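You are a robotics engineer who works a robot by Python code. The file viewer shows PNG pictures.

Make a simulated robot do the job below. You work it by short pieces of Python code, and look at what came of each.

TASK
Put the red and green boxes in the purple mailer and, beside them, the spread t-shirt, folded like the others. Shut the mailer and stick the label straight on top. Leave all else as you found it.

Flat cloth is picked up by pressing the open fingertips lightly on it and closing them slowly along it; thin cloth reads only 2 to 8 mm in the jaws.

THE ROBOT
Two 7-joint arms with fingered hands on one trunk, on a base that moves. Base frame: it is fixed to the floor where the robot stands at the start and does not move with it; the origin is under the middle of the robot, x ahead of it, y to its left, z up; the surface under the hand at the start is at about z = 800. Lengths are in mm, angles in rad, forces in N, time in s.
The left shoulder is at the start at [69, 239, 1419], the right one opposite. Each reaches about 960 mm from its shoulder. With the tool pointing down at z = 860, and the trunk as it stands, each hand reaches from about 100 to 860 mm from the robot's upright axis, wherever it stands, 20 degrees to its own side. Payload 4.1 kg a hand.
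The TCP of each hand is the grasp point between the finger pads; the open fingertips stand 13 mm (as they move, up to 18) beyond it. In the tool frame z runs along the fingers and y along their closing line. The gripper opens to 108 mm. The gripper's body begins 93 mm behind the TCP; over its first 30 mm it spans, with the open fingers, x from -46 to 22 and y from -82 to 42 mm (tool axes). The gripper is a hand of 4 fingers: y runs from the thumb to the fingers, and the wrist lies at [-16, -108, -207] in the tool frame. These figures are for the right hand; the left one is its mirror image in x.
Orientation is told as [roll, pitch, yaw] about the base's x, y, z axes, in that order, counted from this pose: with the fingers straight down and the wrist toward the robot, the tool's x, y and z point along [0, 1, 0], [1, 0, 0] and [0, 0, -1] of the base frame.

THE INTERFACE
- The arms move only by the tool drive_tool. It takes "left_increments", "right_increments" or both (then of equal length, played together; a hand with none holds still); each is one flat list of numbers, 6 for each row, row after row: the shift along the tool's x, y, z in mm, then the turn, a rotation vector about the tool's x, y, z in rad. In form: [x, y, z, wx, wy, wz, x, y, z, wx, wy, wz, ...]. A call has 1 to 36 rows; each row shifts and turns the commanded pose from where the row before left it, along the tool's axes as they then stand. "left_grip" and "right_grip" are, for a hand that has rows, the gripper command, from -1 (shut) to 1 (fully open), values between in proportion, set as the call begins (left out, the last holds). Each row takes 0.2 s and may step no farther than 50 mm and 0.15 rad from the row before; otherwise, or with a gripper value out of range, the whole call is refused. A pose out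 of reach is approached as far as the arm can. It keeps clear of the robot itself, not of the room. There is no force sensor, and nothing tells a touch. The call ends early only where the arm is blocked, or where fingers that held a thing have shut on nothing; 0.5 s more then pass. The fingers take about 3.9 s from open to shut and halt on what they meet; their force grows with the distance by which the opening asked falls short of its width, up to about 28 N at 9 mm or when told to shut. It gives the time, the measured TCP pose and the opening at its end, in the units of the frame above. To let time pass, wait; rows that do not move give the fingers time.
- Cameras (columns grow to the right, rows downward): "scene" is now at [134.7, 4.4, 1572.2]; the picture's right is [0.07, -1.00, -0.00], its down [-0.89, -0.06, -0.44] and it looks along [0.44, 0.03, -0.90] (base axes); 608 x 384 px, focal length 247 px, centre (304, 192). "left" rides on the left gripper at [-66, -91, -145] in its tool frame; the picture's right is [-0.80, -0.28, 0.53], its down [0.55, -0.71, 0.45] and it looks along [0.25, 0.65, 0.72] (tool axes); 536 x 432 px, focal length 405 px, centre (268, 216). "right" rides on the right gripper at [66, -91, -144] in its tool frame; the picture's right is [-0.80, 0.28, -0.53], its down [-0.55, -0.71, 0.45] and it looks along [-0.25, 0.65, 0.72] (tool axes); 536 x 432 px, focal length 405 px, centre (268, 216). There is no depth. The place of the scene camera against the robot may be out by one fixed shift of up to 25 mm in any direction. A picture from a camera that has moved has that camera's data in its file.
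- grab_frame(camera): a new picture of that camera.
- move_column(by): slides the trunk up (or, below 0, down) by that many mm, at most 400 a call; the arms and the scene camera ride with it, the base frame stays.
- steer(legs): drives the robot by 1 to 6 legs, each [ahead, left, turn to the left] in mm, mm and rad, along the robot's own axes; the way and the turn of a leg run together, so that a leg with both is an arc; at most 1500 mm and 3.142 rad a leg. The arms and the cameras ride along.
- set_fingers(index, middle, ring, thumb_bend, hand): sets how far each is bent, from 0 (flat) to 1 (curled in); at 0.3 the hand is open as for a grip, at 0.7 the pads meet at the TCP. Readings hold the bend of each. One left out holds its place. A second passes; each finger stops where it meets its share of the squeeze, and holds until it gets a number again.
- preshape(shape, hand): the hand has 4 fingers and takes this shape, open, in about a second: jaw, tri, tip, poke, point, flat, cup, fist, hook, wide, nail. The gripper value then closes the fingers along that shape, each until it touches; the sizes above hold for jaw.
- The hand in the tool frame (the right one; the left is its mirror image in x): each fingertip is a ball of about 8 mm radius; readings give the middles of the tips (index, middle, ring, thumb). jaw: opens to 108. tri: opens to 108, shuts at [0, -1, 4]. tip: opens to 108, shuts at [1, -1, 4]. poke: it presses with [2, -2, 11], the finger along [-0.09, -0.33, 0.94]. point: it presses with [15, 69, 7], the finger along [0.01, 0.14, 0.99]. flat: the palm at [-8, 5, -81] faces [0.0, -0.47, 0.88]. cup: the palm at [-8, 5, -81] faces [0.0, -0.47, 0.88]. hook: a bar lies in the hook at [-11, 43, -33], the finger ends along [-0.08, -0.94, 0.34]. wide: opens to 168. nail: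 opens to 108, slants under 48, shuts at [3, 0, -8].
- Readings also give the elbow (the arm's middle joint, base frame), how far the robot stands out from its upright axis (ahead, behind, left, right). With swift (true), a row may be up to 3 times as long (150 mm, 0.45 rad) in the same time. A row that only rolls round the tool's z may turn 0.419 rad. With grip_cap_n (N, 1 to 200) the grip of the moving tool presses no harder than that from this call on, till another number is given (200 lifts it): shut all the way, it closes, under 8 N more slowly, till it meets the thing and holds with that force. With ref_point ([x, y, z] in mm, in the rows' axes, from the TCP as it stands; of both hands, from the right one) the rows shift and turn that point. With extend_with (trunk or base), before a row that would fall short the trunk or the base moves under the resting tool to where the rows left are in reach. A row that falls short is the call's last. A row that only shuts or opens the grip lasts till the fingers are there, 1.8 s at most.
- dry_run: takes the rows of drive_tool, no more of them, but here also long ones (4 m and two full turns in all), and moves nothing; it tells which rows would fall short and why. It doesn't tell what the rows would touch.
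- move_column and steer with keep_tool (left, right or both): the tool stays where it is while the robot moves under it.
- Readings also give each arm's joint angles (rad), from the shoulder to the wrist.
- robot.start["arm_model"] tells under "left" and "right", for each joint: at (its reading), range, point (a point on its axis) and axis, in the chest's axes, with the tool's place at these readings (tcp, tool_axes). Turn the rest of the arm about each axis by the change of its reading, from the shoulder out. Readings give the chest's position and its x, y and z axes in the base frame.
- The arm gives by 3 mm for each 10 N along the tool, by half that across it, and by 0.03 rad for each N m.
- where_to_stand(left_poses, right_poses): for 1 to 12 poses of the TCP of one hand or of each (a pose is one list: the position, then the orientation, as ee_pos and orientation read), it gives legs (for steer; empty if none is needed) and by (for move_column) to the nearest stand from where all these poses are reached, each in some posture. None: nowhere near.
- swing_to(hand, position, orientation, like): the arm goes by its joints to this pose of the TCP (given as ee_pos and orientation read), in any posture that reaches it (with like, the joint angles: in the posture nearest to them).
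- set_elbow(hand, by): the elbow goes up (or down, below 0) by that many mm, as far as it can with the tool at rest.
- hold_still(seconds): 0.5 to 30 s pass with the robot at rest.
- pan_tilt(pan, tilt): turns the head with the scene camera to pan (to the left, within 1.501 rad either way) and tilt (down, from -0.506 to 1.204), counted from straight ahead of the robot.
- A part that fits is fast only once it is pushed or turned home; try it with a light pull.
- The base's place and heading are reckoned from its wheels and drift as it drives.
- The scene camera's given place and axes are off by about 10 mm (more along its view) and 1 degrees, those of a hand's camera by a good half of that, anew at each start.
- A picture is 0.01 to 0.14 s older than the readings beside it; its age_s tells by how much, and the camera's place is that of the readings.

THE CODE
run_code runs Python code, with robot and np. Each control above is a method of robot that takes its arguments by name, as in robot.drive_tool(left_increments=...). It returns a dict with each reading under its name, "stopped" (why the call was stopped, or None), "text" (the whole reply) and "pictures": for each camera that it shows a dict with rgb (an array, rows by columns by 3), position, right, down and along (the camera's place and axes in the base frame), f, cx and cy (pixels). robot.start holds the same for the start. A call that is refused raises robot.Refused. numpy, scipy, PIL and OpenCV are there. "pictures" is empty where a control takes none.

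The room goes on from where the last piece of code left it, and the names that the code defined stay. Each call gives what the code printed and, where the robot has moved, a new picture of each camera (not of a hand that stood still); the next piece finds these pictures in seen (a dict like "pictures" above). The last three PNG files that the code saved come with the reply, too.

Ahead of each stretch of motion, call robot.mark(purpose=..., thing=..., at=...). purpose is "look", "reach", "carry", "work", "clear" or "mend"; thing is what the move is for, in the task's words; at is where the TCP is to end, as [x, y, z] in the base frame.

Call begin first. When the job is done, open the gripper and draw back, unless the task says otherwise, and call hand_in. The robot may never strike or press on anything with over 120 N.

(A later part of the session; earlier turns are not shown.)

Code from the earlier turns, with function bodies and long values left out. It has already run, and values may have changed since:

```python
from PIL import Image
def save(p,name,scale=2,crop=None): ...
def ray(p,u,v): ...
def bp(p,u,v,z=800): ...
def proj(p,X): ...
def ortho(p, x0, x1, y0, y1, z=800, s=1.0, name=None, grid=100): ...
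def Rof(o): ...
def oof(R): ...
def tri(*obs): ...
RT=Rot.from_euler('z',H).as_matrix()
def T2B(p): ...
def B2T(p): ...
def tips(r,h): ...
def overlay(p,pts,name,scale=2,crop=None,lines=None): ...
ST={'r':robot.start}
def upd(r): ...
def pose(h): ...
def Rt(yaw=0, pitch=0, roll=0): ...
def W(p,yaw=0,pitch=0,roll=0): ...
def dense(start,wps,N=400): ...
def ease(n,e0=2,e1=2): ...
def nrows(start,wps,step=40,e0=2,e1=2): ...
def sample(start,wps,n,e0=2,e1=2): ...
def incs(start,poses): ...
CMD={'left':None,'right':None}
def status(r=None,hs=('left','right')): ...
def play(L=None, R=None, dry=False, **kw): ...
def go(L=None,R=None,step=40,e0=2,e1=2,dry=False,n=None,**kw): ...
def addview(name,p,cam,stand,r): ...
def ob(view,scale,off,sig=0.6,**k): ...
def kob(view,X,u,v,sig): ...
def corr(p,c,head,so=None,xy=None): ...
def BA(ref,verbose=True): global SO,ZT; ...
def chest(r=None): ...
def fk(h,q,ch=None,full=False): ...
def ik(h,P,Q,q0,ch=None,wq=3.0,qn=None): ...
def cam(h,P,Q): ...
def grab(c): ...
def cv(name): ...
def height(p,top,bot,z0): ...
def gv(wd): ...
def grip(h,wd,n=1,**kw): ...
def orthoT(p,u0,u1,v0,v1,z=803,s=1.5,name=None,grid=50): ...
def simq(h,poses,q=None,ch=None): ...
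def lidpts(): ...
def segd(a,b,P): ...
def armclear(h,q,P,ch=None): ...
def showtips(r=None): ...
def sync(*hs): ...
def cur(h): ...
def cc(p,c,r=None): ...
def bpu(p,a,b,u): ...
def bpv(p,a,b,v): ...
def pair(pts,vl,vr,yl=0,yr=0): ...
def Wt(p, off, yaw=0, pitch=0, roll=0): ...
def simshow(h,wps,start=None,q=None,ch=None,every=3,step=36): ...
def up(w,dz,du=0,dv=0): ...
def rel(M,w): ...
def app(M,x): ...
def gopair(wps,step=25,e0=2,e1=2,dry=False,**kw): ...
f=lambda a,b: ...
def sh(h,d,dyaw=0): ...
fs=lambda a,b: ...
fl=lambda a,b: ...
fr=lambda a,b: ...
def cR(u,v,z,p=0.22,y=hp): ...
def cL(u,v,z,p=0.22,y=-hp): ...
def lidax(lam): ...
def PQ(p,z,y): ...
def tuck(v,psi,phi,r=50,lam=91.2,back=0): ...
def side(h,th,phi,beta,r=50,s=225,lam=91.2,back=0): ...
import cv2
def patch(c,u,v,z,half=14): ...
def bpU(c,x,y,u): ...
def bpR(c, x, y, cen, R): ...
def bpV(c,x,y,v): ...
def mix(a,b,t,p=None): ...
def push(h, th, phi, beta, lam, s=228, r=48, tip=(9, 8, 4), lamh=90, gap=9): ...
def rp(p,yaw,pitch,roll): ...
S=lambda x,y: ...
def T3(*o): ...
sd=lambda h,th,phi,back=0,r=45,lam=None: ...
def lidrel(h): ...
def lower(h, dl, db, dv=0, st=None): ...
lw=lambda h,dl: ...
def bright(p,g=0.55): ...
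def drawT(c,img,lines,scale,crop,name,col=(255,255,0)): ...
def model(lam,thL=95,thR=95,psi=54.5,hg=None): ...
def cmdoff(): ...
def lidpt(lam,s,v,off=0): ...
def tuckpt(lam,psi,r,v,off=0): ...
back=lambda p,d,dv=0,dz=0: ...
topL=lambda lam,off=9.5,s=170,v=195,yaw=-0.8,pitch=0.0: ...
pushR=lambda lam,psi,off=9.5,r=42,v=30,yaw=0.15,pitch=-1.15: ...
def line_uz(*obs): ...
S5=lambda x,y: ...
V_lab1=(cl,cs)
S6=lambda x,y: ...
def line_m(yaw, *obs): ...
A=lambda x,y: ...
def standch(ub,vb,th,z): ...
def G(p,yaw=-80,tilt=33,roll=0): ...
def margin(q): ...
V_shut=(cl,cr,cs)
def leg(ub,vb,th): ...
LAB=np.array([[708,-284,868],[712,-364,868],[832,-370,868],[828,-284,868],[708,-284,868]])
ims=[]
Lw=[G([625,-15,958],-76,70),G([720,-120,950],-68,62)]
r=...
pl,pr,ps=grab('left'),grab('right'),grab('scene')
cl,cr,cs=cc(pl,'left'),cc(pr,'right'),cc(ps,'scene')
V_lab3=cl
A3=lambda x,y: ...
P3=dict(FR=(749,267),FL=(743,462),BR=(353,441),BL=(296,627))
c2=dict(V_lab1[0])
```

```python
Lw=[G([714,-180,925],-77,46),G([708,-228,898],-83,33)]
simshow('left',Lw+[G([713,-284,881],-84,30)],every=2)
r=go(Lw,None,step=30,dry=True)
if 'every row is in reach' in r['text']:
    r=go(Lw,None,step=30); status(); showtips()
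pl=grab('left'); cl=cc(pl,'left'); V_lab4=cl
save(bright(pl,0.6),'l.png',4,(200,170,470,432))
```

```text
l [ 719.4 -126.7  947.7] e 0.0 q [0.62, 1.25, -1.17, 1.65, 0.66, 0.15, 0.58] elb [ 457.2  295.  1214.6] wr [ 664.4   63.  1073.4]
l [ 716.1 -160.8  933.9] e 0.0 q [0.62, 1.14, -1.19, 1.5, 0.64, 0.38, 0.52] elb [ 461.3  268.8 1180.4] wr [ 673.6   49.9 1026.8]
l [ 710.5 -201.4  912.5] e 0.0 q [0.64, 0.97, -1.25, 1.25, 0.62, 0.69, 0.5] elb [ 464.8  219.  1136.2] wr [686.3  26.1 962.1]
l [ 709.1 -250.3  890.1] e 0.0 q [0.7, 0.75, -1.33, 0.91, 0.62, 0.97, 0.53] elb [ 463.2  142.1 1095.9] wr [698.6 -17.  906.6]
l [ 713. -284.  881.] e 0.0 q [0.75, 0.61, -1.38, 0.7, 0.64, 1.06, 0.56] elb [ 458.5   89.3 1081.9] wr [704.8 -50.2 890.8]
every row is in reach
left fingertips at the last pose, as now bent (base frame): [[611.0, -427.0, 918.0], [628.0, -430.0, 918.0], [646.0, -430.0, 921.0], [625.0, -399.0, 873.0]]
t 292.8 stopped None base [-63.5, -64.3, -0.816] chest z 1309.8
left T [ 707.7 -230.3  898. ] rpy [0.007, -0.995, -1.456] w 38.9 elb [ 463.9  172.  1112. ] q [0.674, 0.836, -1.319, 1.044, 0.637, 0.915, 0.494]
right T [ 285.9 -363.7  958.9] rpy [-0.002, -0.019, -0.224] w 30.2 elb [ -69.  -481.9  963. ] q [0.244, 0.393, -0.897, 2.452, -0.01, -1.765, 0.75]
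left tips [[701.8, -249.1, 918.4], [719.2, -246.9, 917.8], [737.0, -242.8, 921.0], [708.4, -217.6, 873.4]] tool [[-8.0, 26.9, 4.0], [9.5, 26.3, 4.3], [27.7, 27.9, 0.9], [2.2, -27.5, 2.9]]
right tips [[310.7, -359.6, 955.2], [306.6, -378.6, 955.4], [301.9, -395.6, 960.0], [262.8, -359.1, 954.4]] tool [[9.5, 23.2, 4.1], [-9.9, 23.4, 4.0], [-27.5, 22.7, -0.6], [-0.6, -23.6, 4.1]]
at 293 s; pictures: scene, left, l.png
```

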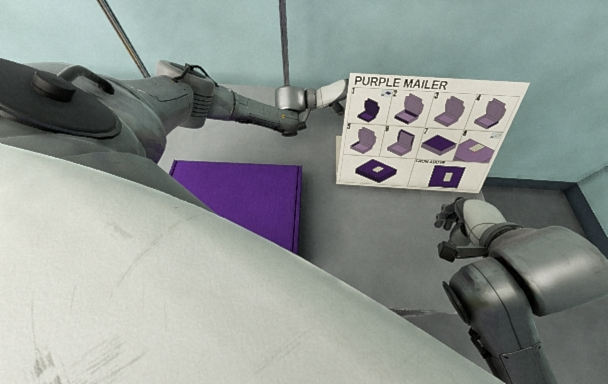

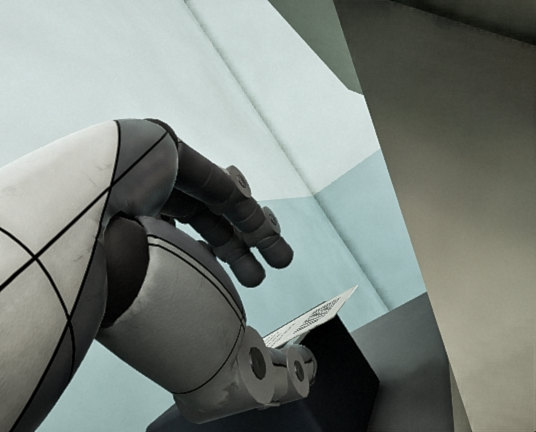

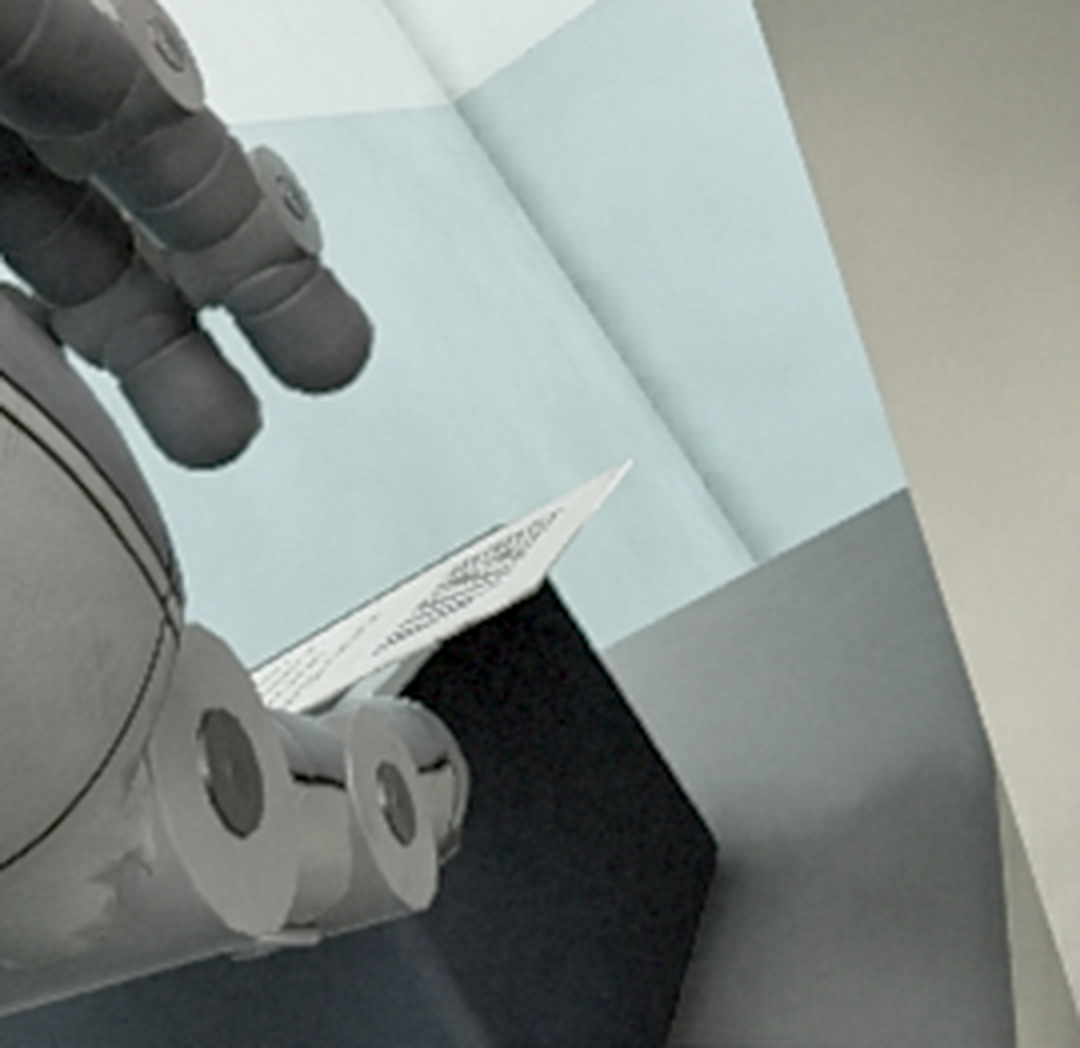

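```python
A4=lambda x,y:(200+x/4-.38,170+y/4-.38)
for k,p,q in (('FR',P3['FR'],(632,460)),('FL',P3['FL'],(541,587)),('bar front at left edge',(636,505),(441,640)),('blk FR bottom',(770,497),(718,855))):
    X,e=tri((V_lab3,*A3(*p)),(cl,*A4(*q))); print(k,B2T(X),e)
P,Q=pose('left'); t=np.array(ST['r']['left_fingertips'])@Q.T+P
print('tips projected',((proj(cl,t)-[200,170]+.38)*4).round())
```

```text
FR [ 707.  -354.1  874.7] [0.3, 0.3]
FL [ 704.5 -276.7  873.8] [0.3, 0.4]
bar front at left edge [ 725.2 -276.9  874. ] [4.0, 5.5]
blk FR bottom [ 742.  -373.9  800.1] [0.2, 0.2]
tips projected [[307. 337.]
 [201. 413.]
 [ 75. 465.]
 [374. 778.]]
at 293 s; pictures: none, as the robot has not moved
```

```python
Lw=[G([711,-252,883],-84,31),G([714,-275,879],-85,30),G([715.5,-292,879],-85,30)]
r=go(Lw,None,step=18,dry=True)
if 'every row is in reach' in r['text']:
    r=go(Lw,None,step=18,e0=1,left_grip=gv(30)); status(); showtips()
pl=grab('left'); cl=cc(pl,'left'); V_lab5=cl
save(bright(pl,0.6),'l.png',4,(200,150,470,400))
```

```text
every row is in reach
left fingertips at the last pose, as now bent (base frame): [[600.0, -489.0, 900.0], [618.0, -492.0, 900.0], [636.0, -494.0, 902.0], [615.0, -464.0, 854.0]]
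t 295.1 stopped None base [-63.5, -64.3, -0.816] chest z 1309.8
left T [ 715.6 -293.9  878.4] rpy [-0.002, -1.047, -1.481] w 29.5 elb [ 455.8   70.1 1082. ] q [0.77, 0.572, -1.414, 0.627, 0.656, 1.103, 0.583]
right T [ 285.7 -364.   958.9] rpy [-0.002, -0.019, -0.224] w 30.2 elb [ -69.  -481.9  963. ] q [0.244, 0.393, -0.897, 2.454, -0.01, -1.765, 0.75]
left tips [[708.1, -309.4, 896.3], [726.5, -307.7, 895.4], [744.0, -302.7, 897.7], [716.6, -284.8, 857.8]] tool [[-8.9, 22.9, 3.9], [9.6, 22.1, 4.2], [27.5, 22.4, 0.1], [1.8, -22.3, 2.6]]
right tips [[310.5, -359.9, 955.2], [306.4, -378.8, 955.4], [301.7, -395.8, 960.0], [262.7, -359.3, 954.4]] tool [[9.5, 23.2, 4.1], [-9.9, 23.4, 4.0], [-27.5, 22.7, -0.6], [-0.6, -23.6, 4.1]]
at 295 s; pictures: scene, left, l.png
```

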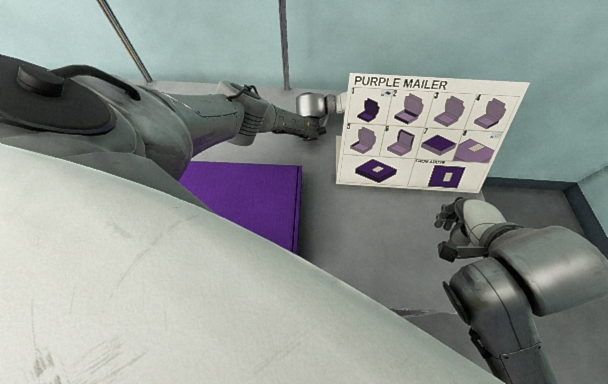

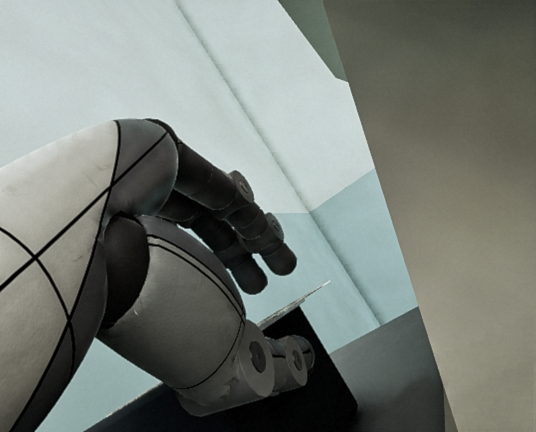

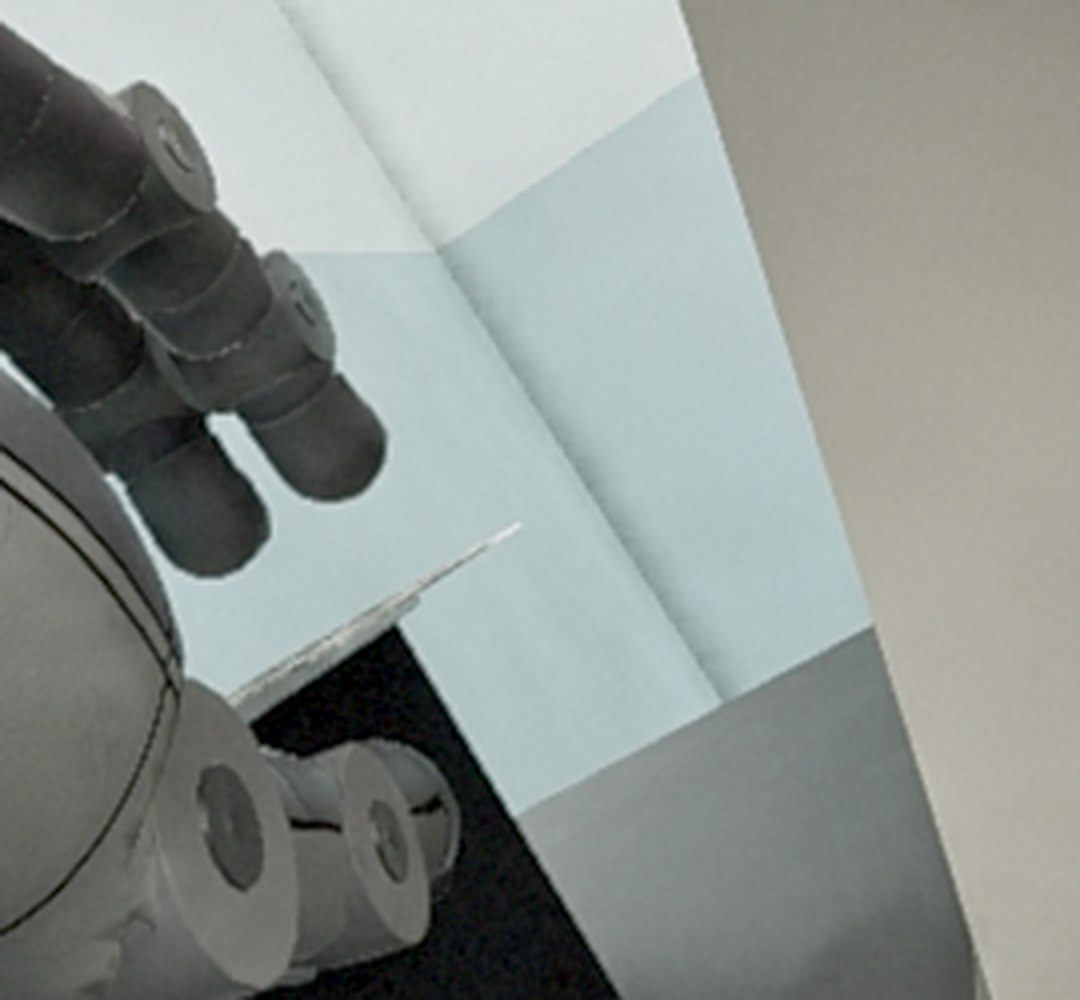

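```python
r=upd(robot.drive_tool(left_increments=[0.]*6,left_grip=-1,grip_cap_n=7)); status(); showtips()
pl=grab('left'); cl=cc(pl,'left'); V_lab6=cl
save(bright(pl,0.6),'l.png',4,(200,150,470,400))
```

```text
t 297.2 stopped None base [-63.5, -64.3, -0.816] chest z 1309.8
left T [ 715.4 -294.   879.6] rpy [0.002, -1.049, -1.484] w 0.0 elb [ 456.8   70.4 1082. ] q [0.77, 0.572, -1.415, 0.625, 0.656, 1.105, 0.583]
right T [ 285.6 -364.1  958.9] rpy [-0.002, -0.019, -0.224] w 30.2 elb [ -69.  -481.9  963. ] q [0.244, 0.393, -0.897, 2.452, -0.01, -1.765, 0.75]
left tips [[707.5, -300.6, 881.0], [725.8, -298.9, 883.8], [743.7, -294.7, 883.2], [714.8, -292.8, 871.4]] tool [[-8.5, 4.1, 4.4], [9.9, 6.5, 2.9], [28.1, 4.7, 1.0], [-0.5, -7.7, 3.0]]
right tips [[310.4, -360.0, 955.2], [306.3, -379.0, 955.4], [301.6, -396.0, 960.0], [262.5, -359.5, 954.4]] tool [[9.5, 23.2, 4.1], [-9.9, 23.4, 4.0], [-27.5, 22.7, -0.6], [-0.6, -23.6, 4.1]]
at 297 s; pictures: scene, left, l.png
```

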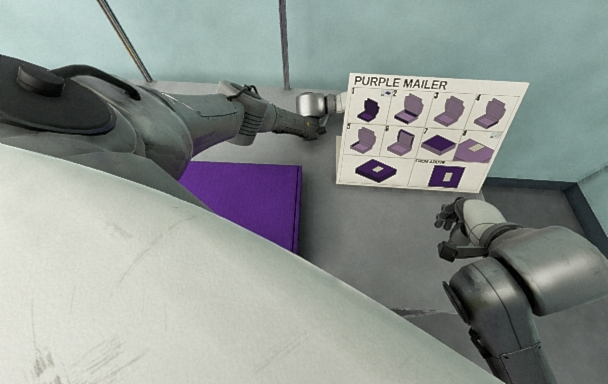

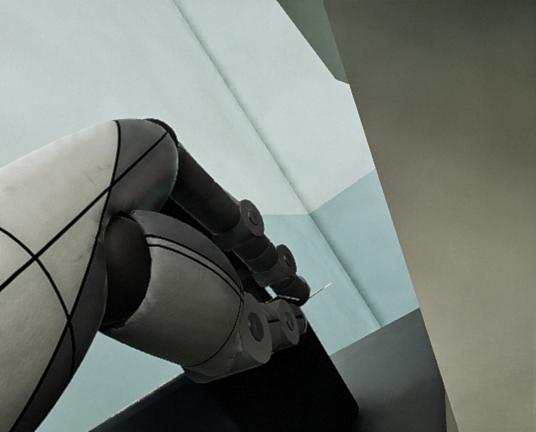

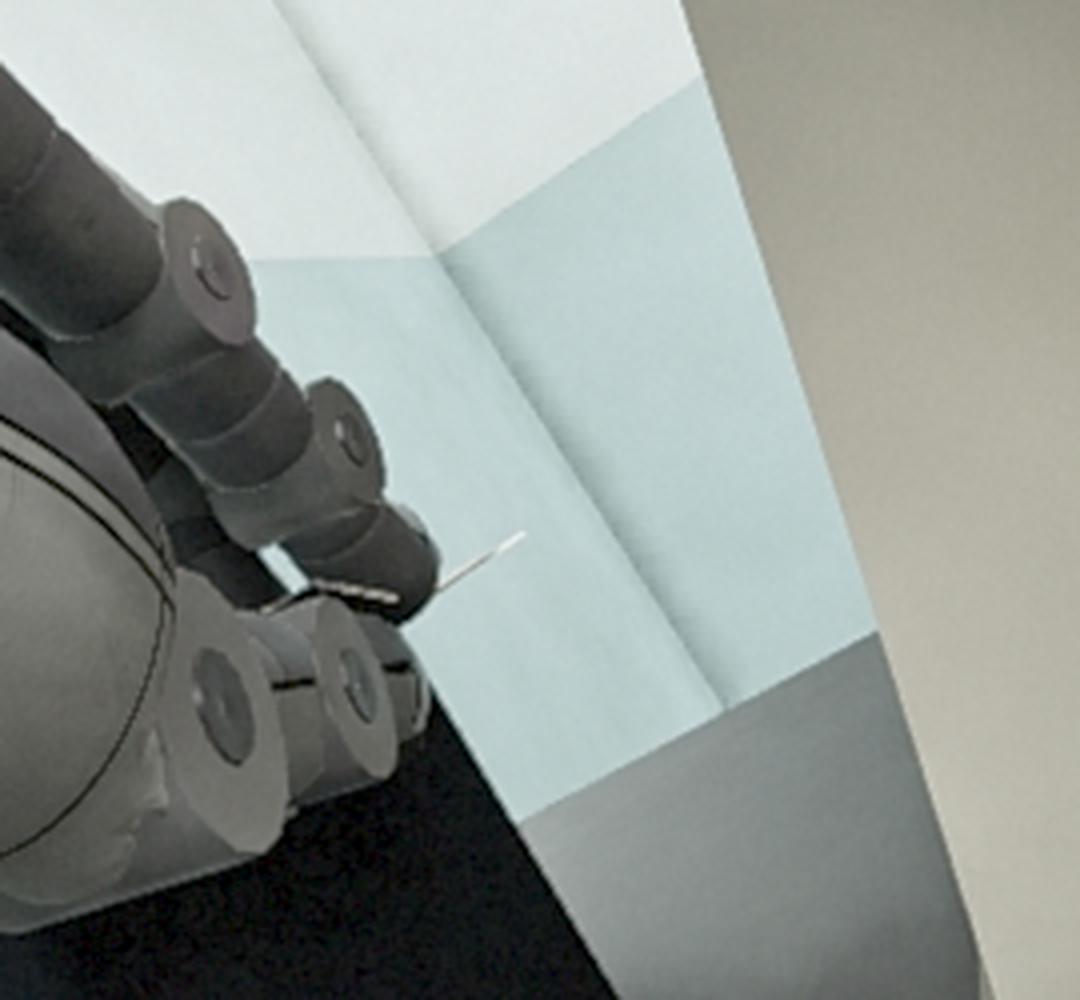

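```python
La=cur('left')
robot.mark(purpose='work',thing='label: peel it off the dispenser',at=up(La,85,30,10)[0].tolist())
Lw=[up(La,12,2),up(La,28,8),up(La,46,16,2)]
r=go(Lw,None,step=11,dry=True)
if 'every row is in reach' in r['text']:
    r=go(Lw,None,step=11,e0=1,e1=1); status(); showtips()
pl=grab('left'); cl=cc(pl,'left'); V_lab7=cl
save(bright(pl,0.6),'l.png',2)
```

```text
every row is in reach
left fingertips at the last pose, as now bent (base frame): [[617.0, -481.0, 926.0], [636.0, -484.0, 928.0], [654.0, -485.0, 929.0], [626.0, -475.0, 916.0]]
t 298.9 stopped None base [-63.5, -64.3, -0.816] chest z 1309.8
left T [ 730.9 -291.3  925.2] rpy [-0.002, -1.047, -1.481] w 0.0 elb [ 474.6  103.3 1109. ] q [0.789, 0.691, -1.354, 0.819, 0.625, 0.993, 0.597]
right T [ 285.8 -363.8  958.9] rpy [-0.002, -0.019, -0.224] w 30.2 elb [ -69.  -481.9  963. ] q [0.244, 0.393, -0.897, 2.454, -0.01, -1.766, 0.75]
left tips [[722.9, -297.9, 926.6], [741.8, -295.1, 929.2], [758.7, -291.3, 928.2], [730.3, -290.1, 917.0]] tool [[-8.5, 4.1, 4.4], [10.5, 5.8, 2.1], [27.7, 3.9, 0.6], [-0.5, -7.7, 3.0]]
right tips [[310.6, -359.8, 955.2], [306.5, -378.7, 955.4], [301.8, -395.7, 960.0], [262.7, -359.2, 954.4]] tool [[9.5, 23.2, 4.1], [-9.9, 23.4, 4.0], [-27.5, 22.7, -0.6], [-0.6, -23.6, 4.1]]
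at 299 s; pictures: scene, left, l.png
```

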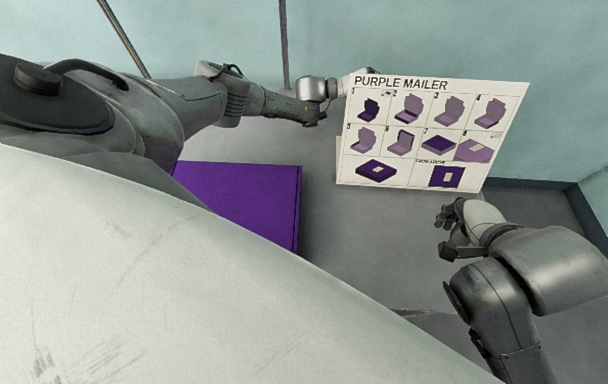

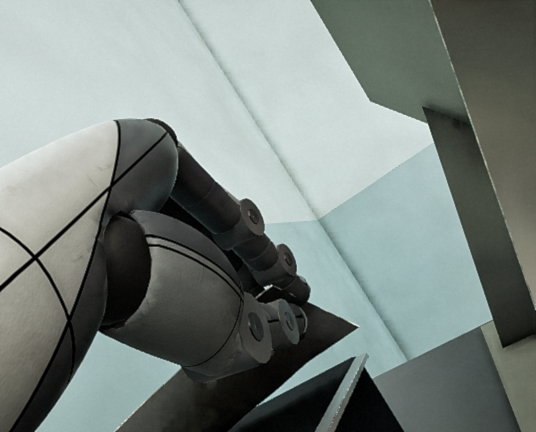

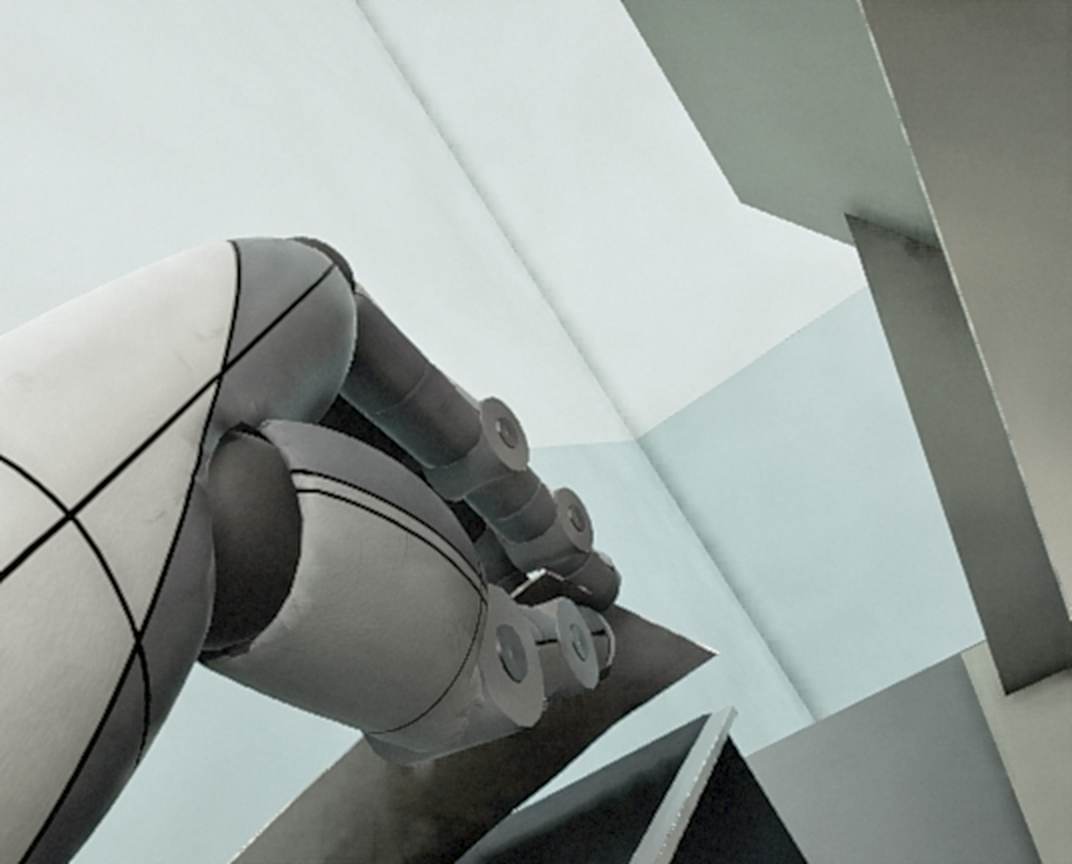

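```python
Lw=[up(La,68,24,4),up(La,92,31,8),up(La,118,31,20)]
r=go(Lw,None,step=14,dry=True)
if 'every row is in reach' in r['text']:
    r=go(Lw,None,step=14,e0=1,e1=2); status(); showtips()
pl=grab('left'); cl=cc(pl,'left'); V_lab8=cl
save(bright(pl,0.6),'l.png',2)
```

```text
every row is in reach
left fingertips at the last pose, as now bent (base frame): [[636.0, -468.0, 998.0], [655.0, -470.0, 1000.0], [673.0, -470.0, 1000.0], [646.0, -461.0, 988.0]]
t 301.0 stopped None base [-63.5, -64.3, -0.816] chest z 1309.3
left T [ 745.8 -273.8  997.1] rpy [-0.003, -1.047, -1.479] w 0.0 elb [ 493.6  151.1 1154. ] q [0.826, 0.864, -1.316, 1.059, 0.634, 0.878, 0.627]
right T [ 285.9 -363.7  958.9] rpy [-0.002, -0.019, -0.224] w 30.2 elb [ -69.  -481.9  962. ] q [0.244, 0.393, -0.897, 2.454, -0.009, -1.766, 0.75]
left tips [[737.8, -280.4, 998.5], [756.6, -277.6, 1001.1], [773.0, -273.3, 1000.9], [745.1, -272.6, 988.9]] tool [[-8.5, 4.1, 4.4], [10.5, 5.8, 2.1], [27.2, 4.3, -0.3], [-0.5, -7.7, 3.0]]
right tips [[310.7, -359.6, 955.2], [306.6, -378.6, 955.4], [301.9, -395.6, 960.0], [262.8, -359.1, 954.4]] tool [[9.5, 23.2, 4.1], [-9.9, 23.4, 4.0], [-27.5, 22.7, -0.6], [-0.6, -23.6, 4.1]]
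at 301 s; pictures: scene, left, l.png
```

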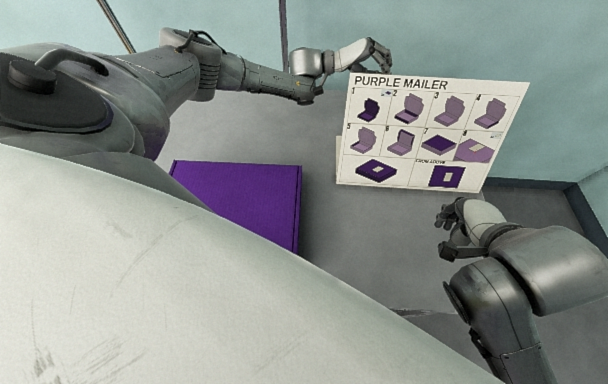

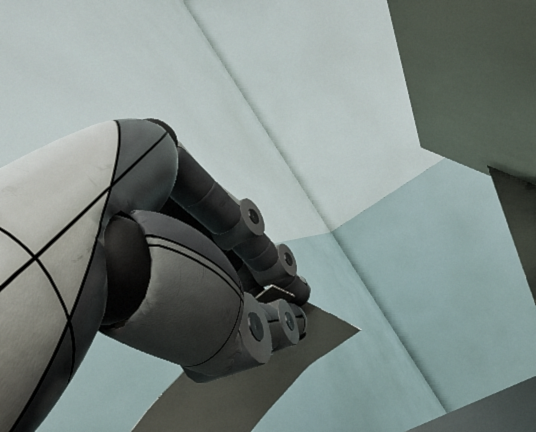

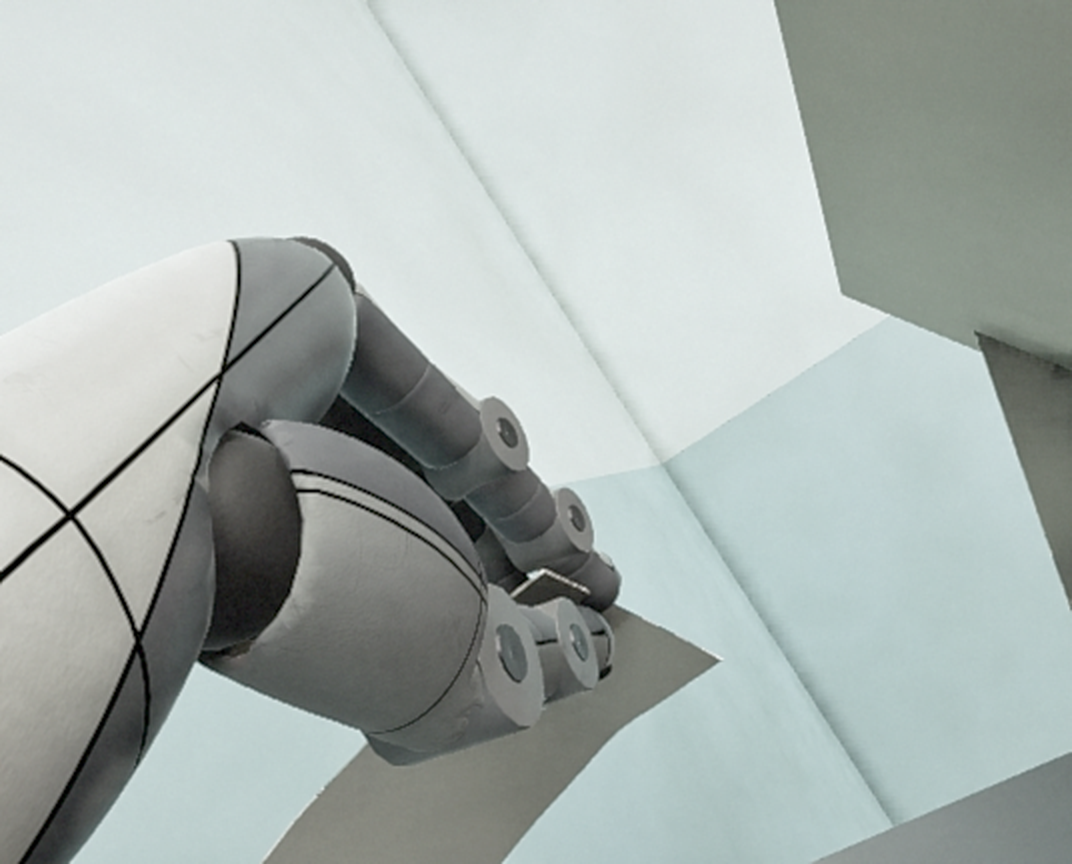

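```python
robot.mark(purpose='carry',thing='label',at=T2B([310,120,900]).tolist())
Lw=[G([742,-170,1018],-85,30),G([700,-40,1032],-85,31),G([560,80,1035],-85,33),G([410,140,1025],-85,35)]
simshow('left',Lw,every=4)
r=go(Lw,None,step=40,dry=True)
if 'every row is in reach' in r['text']:
    r=go(Lw,None,step=40,e0=3,e1=3); status(); showtips()
pl,ps=grab('left'),grab('scene'); cl,cs=cc(pl,'left'),cc(ps,'scene'); V_card=cs
save(bright(pl,0.6),'l.png',2); save(ps,'c.png',10,(400,120,510,200))
```

```text
l [ 747.3 -260.5  999.8] e 0.0 q [0.82, 0.88, -1.32, 1.05, 0.63, 0.9, 0.64] elb [ 494.9  156.4 1155.9] wr [ 743.1  -26.7 1009.5]
l [ 732.5 -137.3 1022.6] e 0.0 q [0.7, 1.14, -1.29, 1.26, 0.62, 0.98, 0.64] elb [ 473.4  256.6 1194.3] wr [ 728.4   96.5 1033.4]
l [ 683.9  -11.6 1033. ] e 0.0 q [0.51, 1.4, -1.26, 1.45, 0.64, 1.12, 0.59] elb [ 428.1  341.5 1245.7] wr [ 679.8  221.9 1048.3]
l [ 569.2   74.5 1035. ] e 0.0 q [0.25, 1.67, -1.29, 1.78, 0.72, 1.23, 0.33] elb [ 372.4  398.1 1323.8] wr [ 565.2  307.6 1056.4]
l [ 444.3  130.7 1028.3] e 0.0 q [0.03, 1.84, -1.42, 2.02, 0.69, 1.37, 0.03] elb [ 342.2  410.8 1380.4] wr [ 440.3  363.1 1056.5]
l [ 410.  140. 1025.] e 0.0 q [-0.02, 1.86, -1.46, 2.06, 0.67, 1.39, -0.06] elb [ 337.6  412.1 1387.3] wr [ 406.   372.2 1055. ]
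every row is in reach
left fingertips at the last pose, as now bent (base frame): [[422.0, 19.0, 1025.0], [441.0, 17.0, 1027.0], [458.0, 17.0, 1028.0], [431.0, 26.0, 1016.0]]
t 305.9 stopped None base [-63.5, -64.3, -0.816] chest z 1308.7
left T [ 409.7  137.8 1023.9] rpy [-0.005, -0.965, -1.479] w 0.0 elb [ 334.2  412.1 1386. ] q [-0.086, 1.855, -1.393, 2.066, 0.668, 1.391, -0.059]
right T [ 285.9 -363.6  958.9] rpy [-0.002, -0.019, -0.224] w 30.2 elb [ -68.7 -482.8  962. ] q [0.246, 0.393, -0.89, 2.45, -0.002, -1.765, 0.749]
left tips [[401.8, 131.1, 1024.8], [420.6, 133.7, 1027.4], [437.5, 136.9, 1026.4], [409.0, 139.6, 1015.9]] tool [[-8.5, 4.1, 4.4], [10.5, 5.8, 2.1], [27.6, 4.0, 1.3], [-0.5, -7.7, 3.0]]
right tips [[310.7, -359.5, 955.2], [306.6, -378.5, 955.4], [302.0, -395.5, 960.0], [262.9, -359.0, 954.4]] tool [[9.5, 23.2, 4.1], [-9.9, 23.4, 4.0], [-27.5, 22.7, -0.6], [-0.6, -23.6, 4.1]]
at 306 s; pictures: scene, left, l.png, c.png
```

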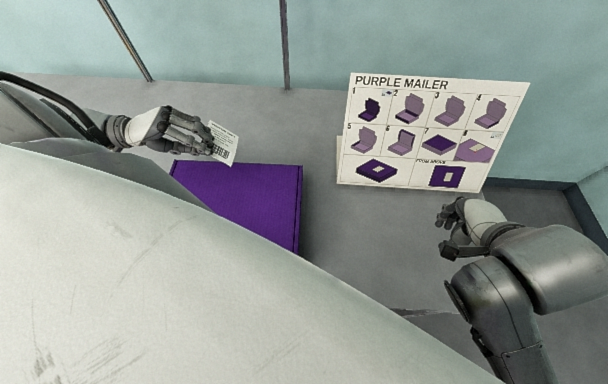

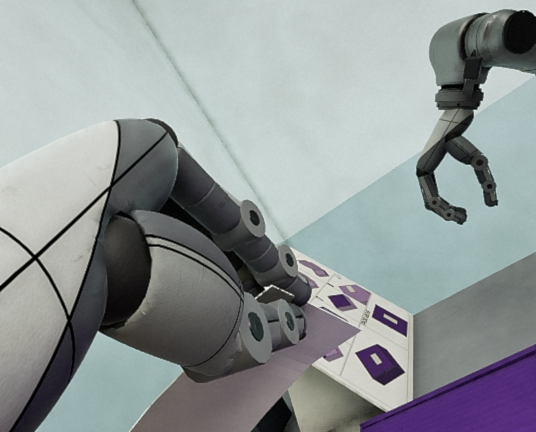

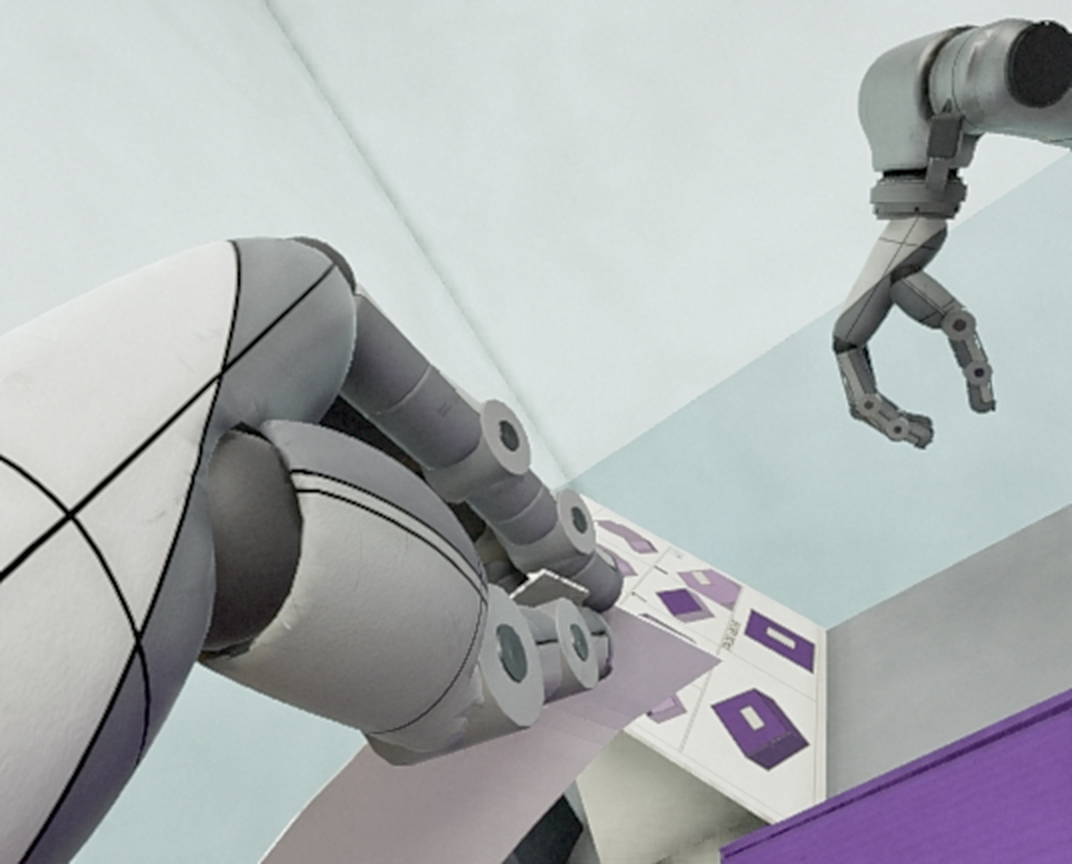

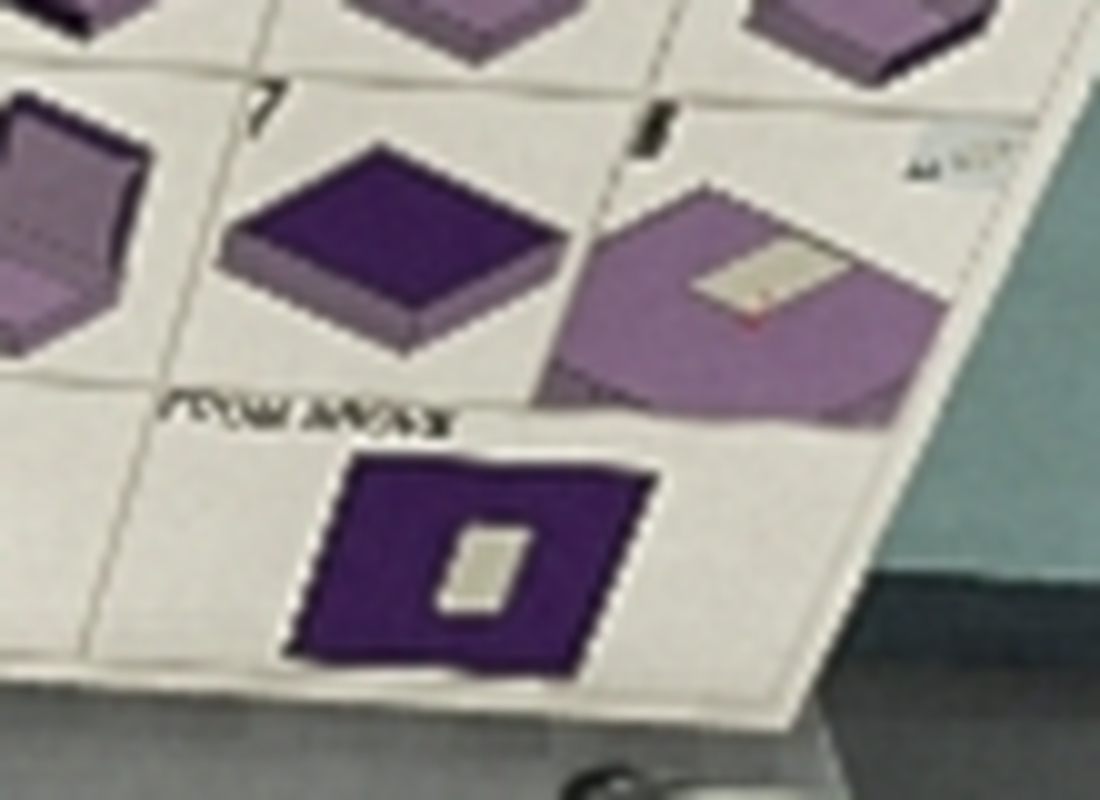

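```python
V_h0=(cl,cs,pose('left'))
lg=leg(-165,50,0.0); print(lg)
r=upd(robot.steer(legs=[lg],keep_tool='left')); print(r['stopped']); r=upd(robot.pan_tilt(pan=0.1,tilt=1.0)); sync(); status(); showtips(); print(B2T([*r['robot x, y, heading'][:2],0]),r['robot x, y, heading'][2]+0.27)
o=cmdoff()
for h in o: CMD[h]=(CMD[h][0]+o[h],CMD[h][1])
pl,pr,ps=grab('left'),grab('right'),grab('scene'); cl,cr,cs=cc(pl,'left'),cc(pr,'right'),cc(ps,'scene'); V_h1=(cl,cr,cs)
save(bright(pr,0.7),'r.png',2); save(bright(ps,0.7),'s.png',5,(190,70,410,280))
```

```text
[-153.1234087070834, 92.66970341543322, 0.5459999999999999]
None
t 312.8 stopped None base [-147.9, 91.1, -0.273] chest z 1309.4
left T [ 411.4  135.8 1024.2] rpy [0.005, -0.96, -1.489] w 0.0 elb [ 160.9  562.3 1192. ] q [0.853, 1.012, -1.436, 1.644, 0.314, 0.792, 0.716]
right T [265.6 -24.3 958.9] rpy [-0.002, -0.019, 0.317] w 30.2 elb [  22.  -308.3  963. ] q [0.244, 0.393, -0.897, 2.454, -0.009, -1.766, 0.75]
left tips [[402.6, 129.8, 1023.1], [422.3, 131.6, 1027.8], [439.2, 134.8, 1026.8], [409.9, 138.9, 1014.1]] tool [[-9.3, 2.1, 4.8], [10.5, 5.8, 2.1], [27.6, 4.0, 1.3], [-1.2, -10.2, 3.1]]
right tips [[284.8, -8.1, 955.2], [291.0, -26.4, 955.4], [295.7, -43.4, 960.0], [243.5, -32.2, 954.4]] tool [[9.5, 23.2, 4.1], [-9.9, 23.4, 4.0], [-27.5, 22.7, -0.6], [-0.6, -23.6, 4.1]]
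[-166.8   48.3    0. ] -0.0030000000000000027
left internal - tracked [-0.1  0.4  0.3]
right internal - tracked [-0.8 -1.1  0.8]
at 313 s; pictures: scene, right, r.png, s.png
```

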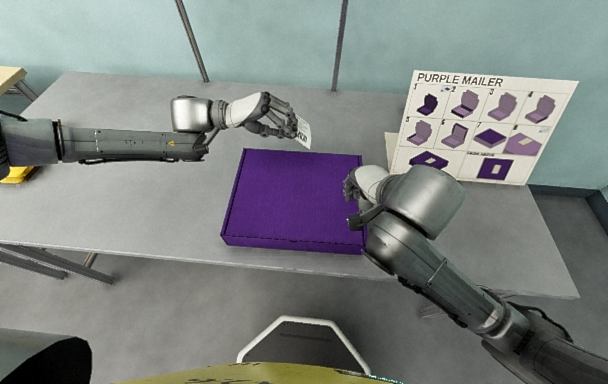

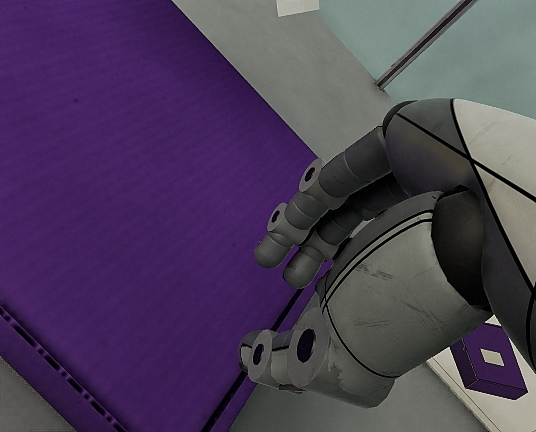

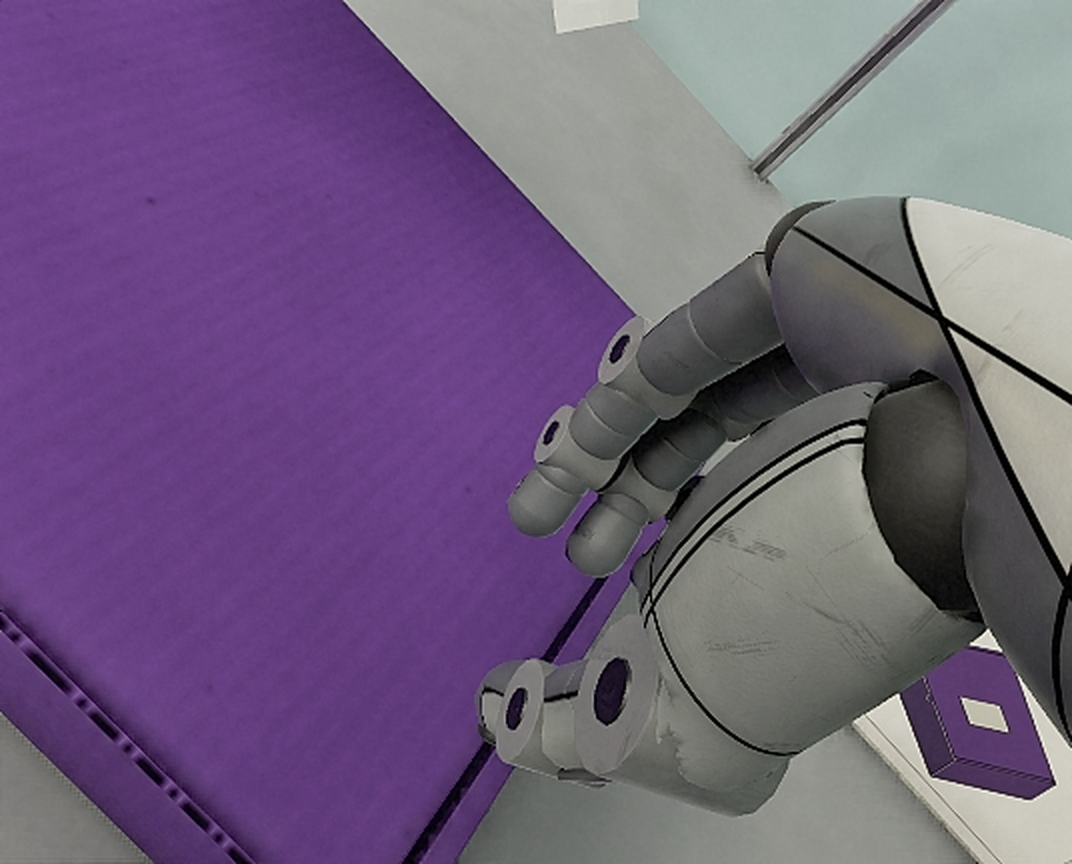

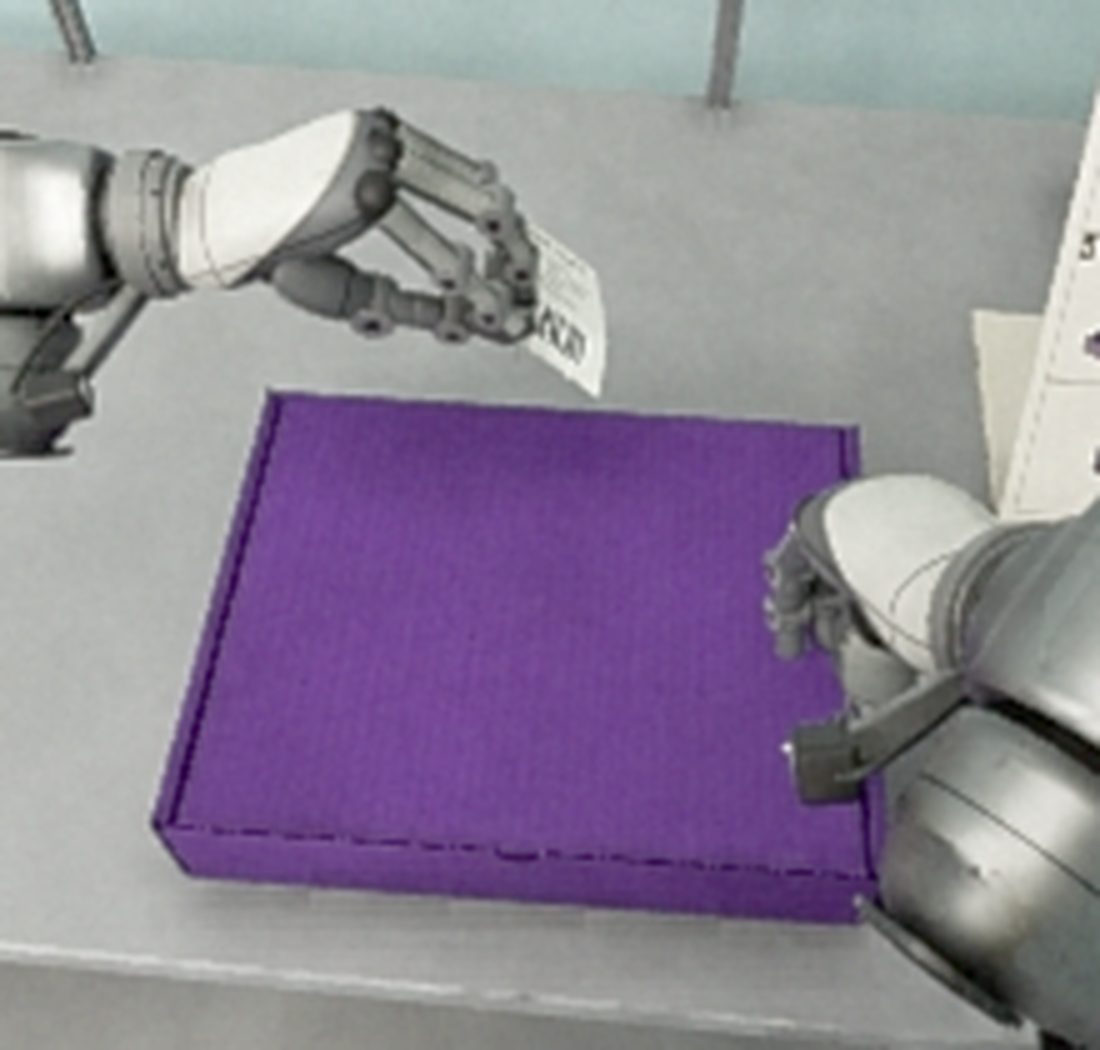

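```python
a=Image.fromarray(V_h0[1]['rgb']).crop((190,105,250,175)).resize((720,840),Image.LANCZOS); b=Image.fromarray(cs['rgb']).crop((270,95,330,165)).resize((720,840),Image.LANCZOS)
o=Image.new('RGB',(1440,840)); o.paste(a,(0,0)); o.paste(b,(720,0)); o.save('o.png')
save(bright(pl,0.6),'l.png',2)
S5=lambda x,y:(190+x/5-.4,70+y/5-.4)
M={k:B2T(bp(cs,*S5(*p),876)) for k,p in dict(BL=(269,389),BR=(858,427),FL=(152,824),Fm=(845,873)).items()}; print(M)
print('right cam: back edge',B2T(bp(cr,345/2,1,876)),B2T(bp(cr,635/2,316/2,876)),'right edge',B2T(bp(cr,458/2,862/2,875)),B2T(bp(cr,612/2,618/2,875)),'front',B2T(bp(cr,1,619/2,875)),B2T(bp(cr,240/2,860/2,875)))
```

```text
{'BL': array([483.2, 297.2, 876. ]), 'BR': array([492.1, -60.3, 876. ]), 'FL': array([198.9, 288.1, 876. ]), 'Fm': array([209. , -47.2, 876. ])}
right cam: back edge [484.  211.1 876. ] [487.7   7.7 876. ] right edge [246.1 -69.9 875. ] [347.5 -67.7 875. ] front [206.8  57.7 875. ] [208.2 -23.7 875. ]
at 313 s; pictures: o.png, l.png
```

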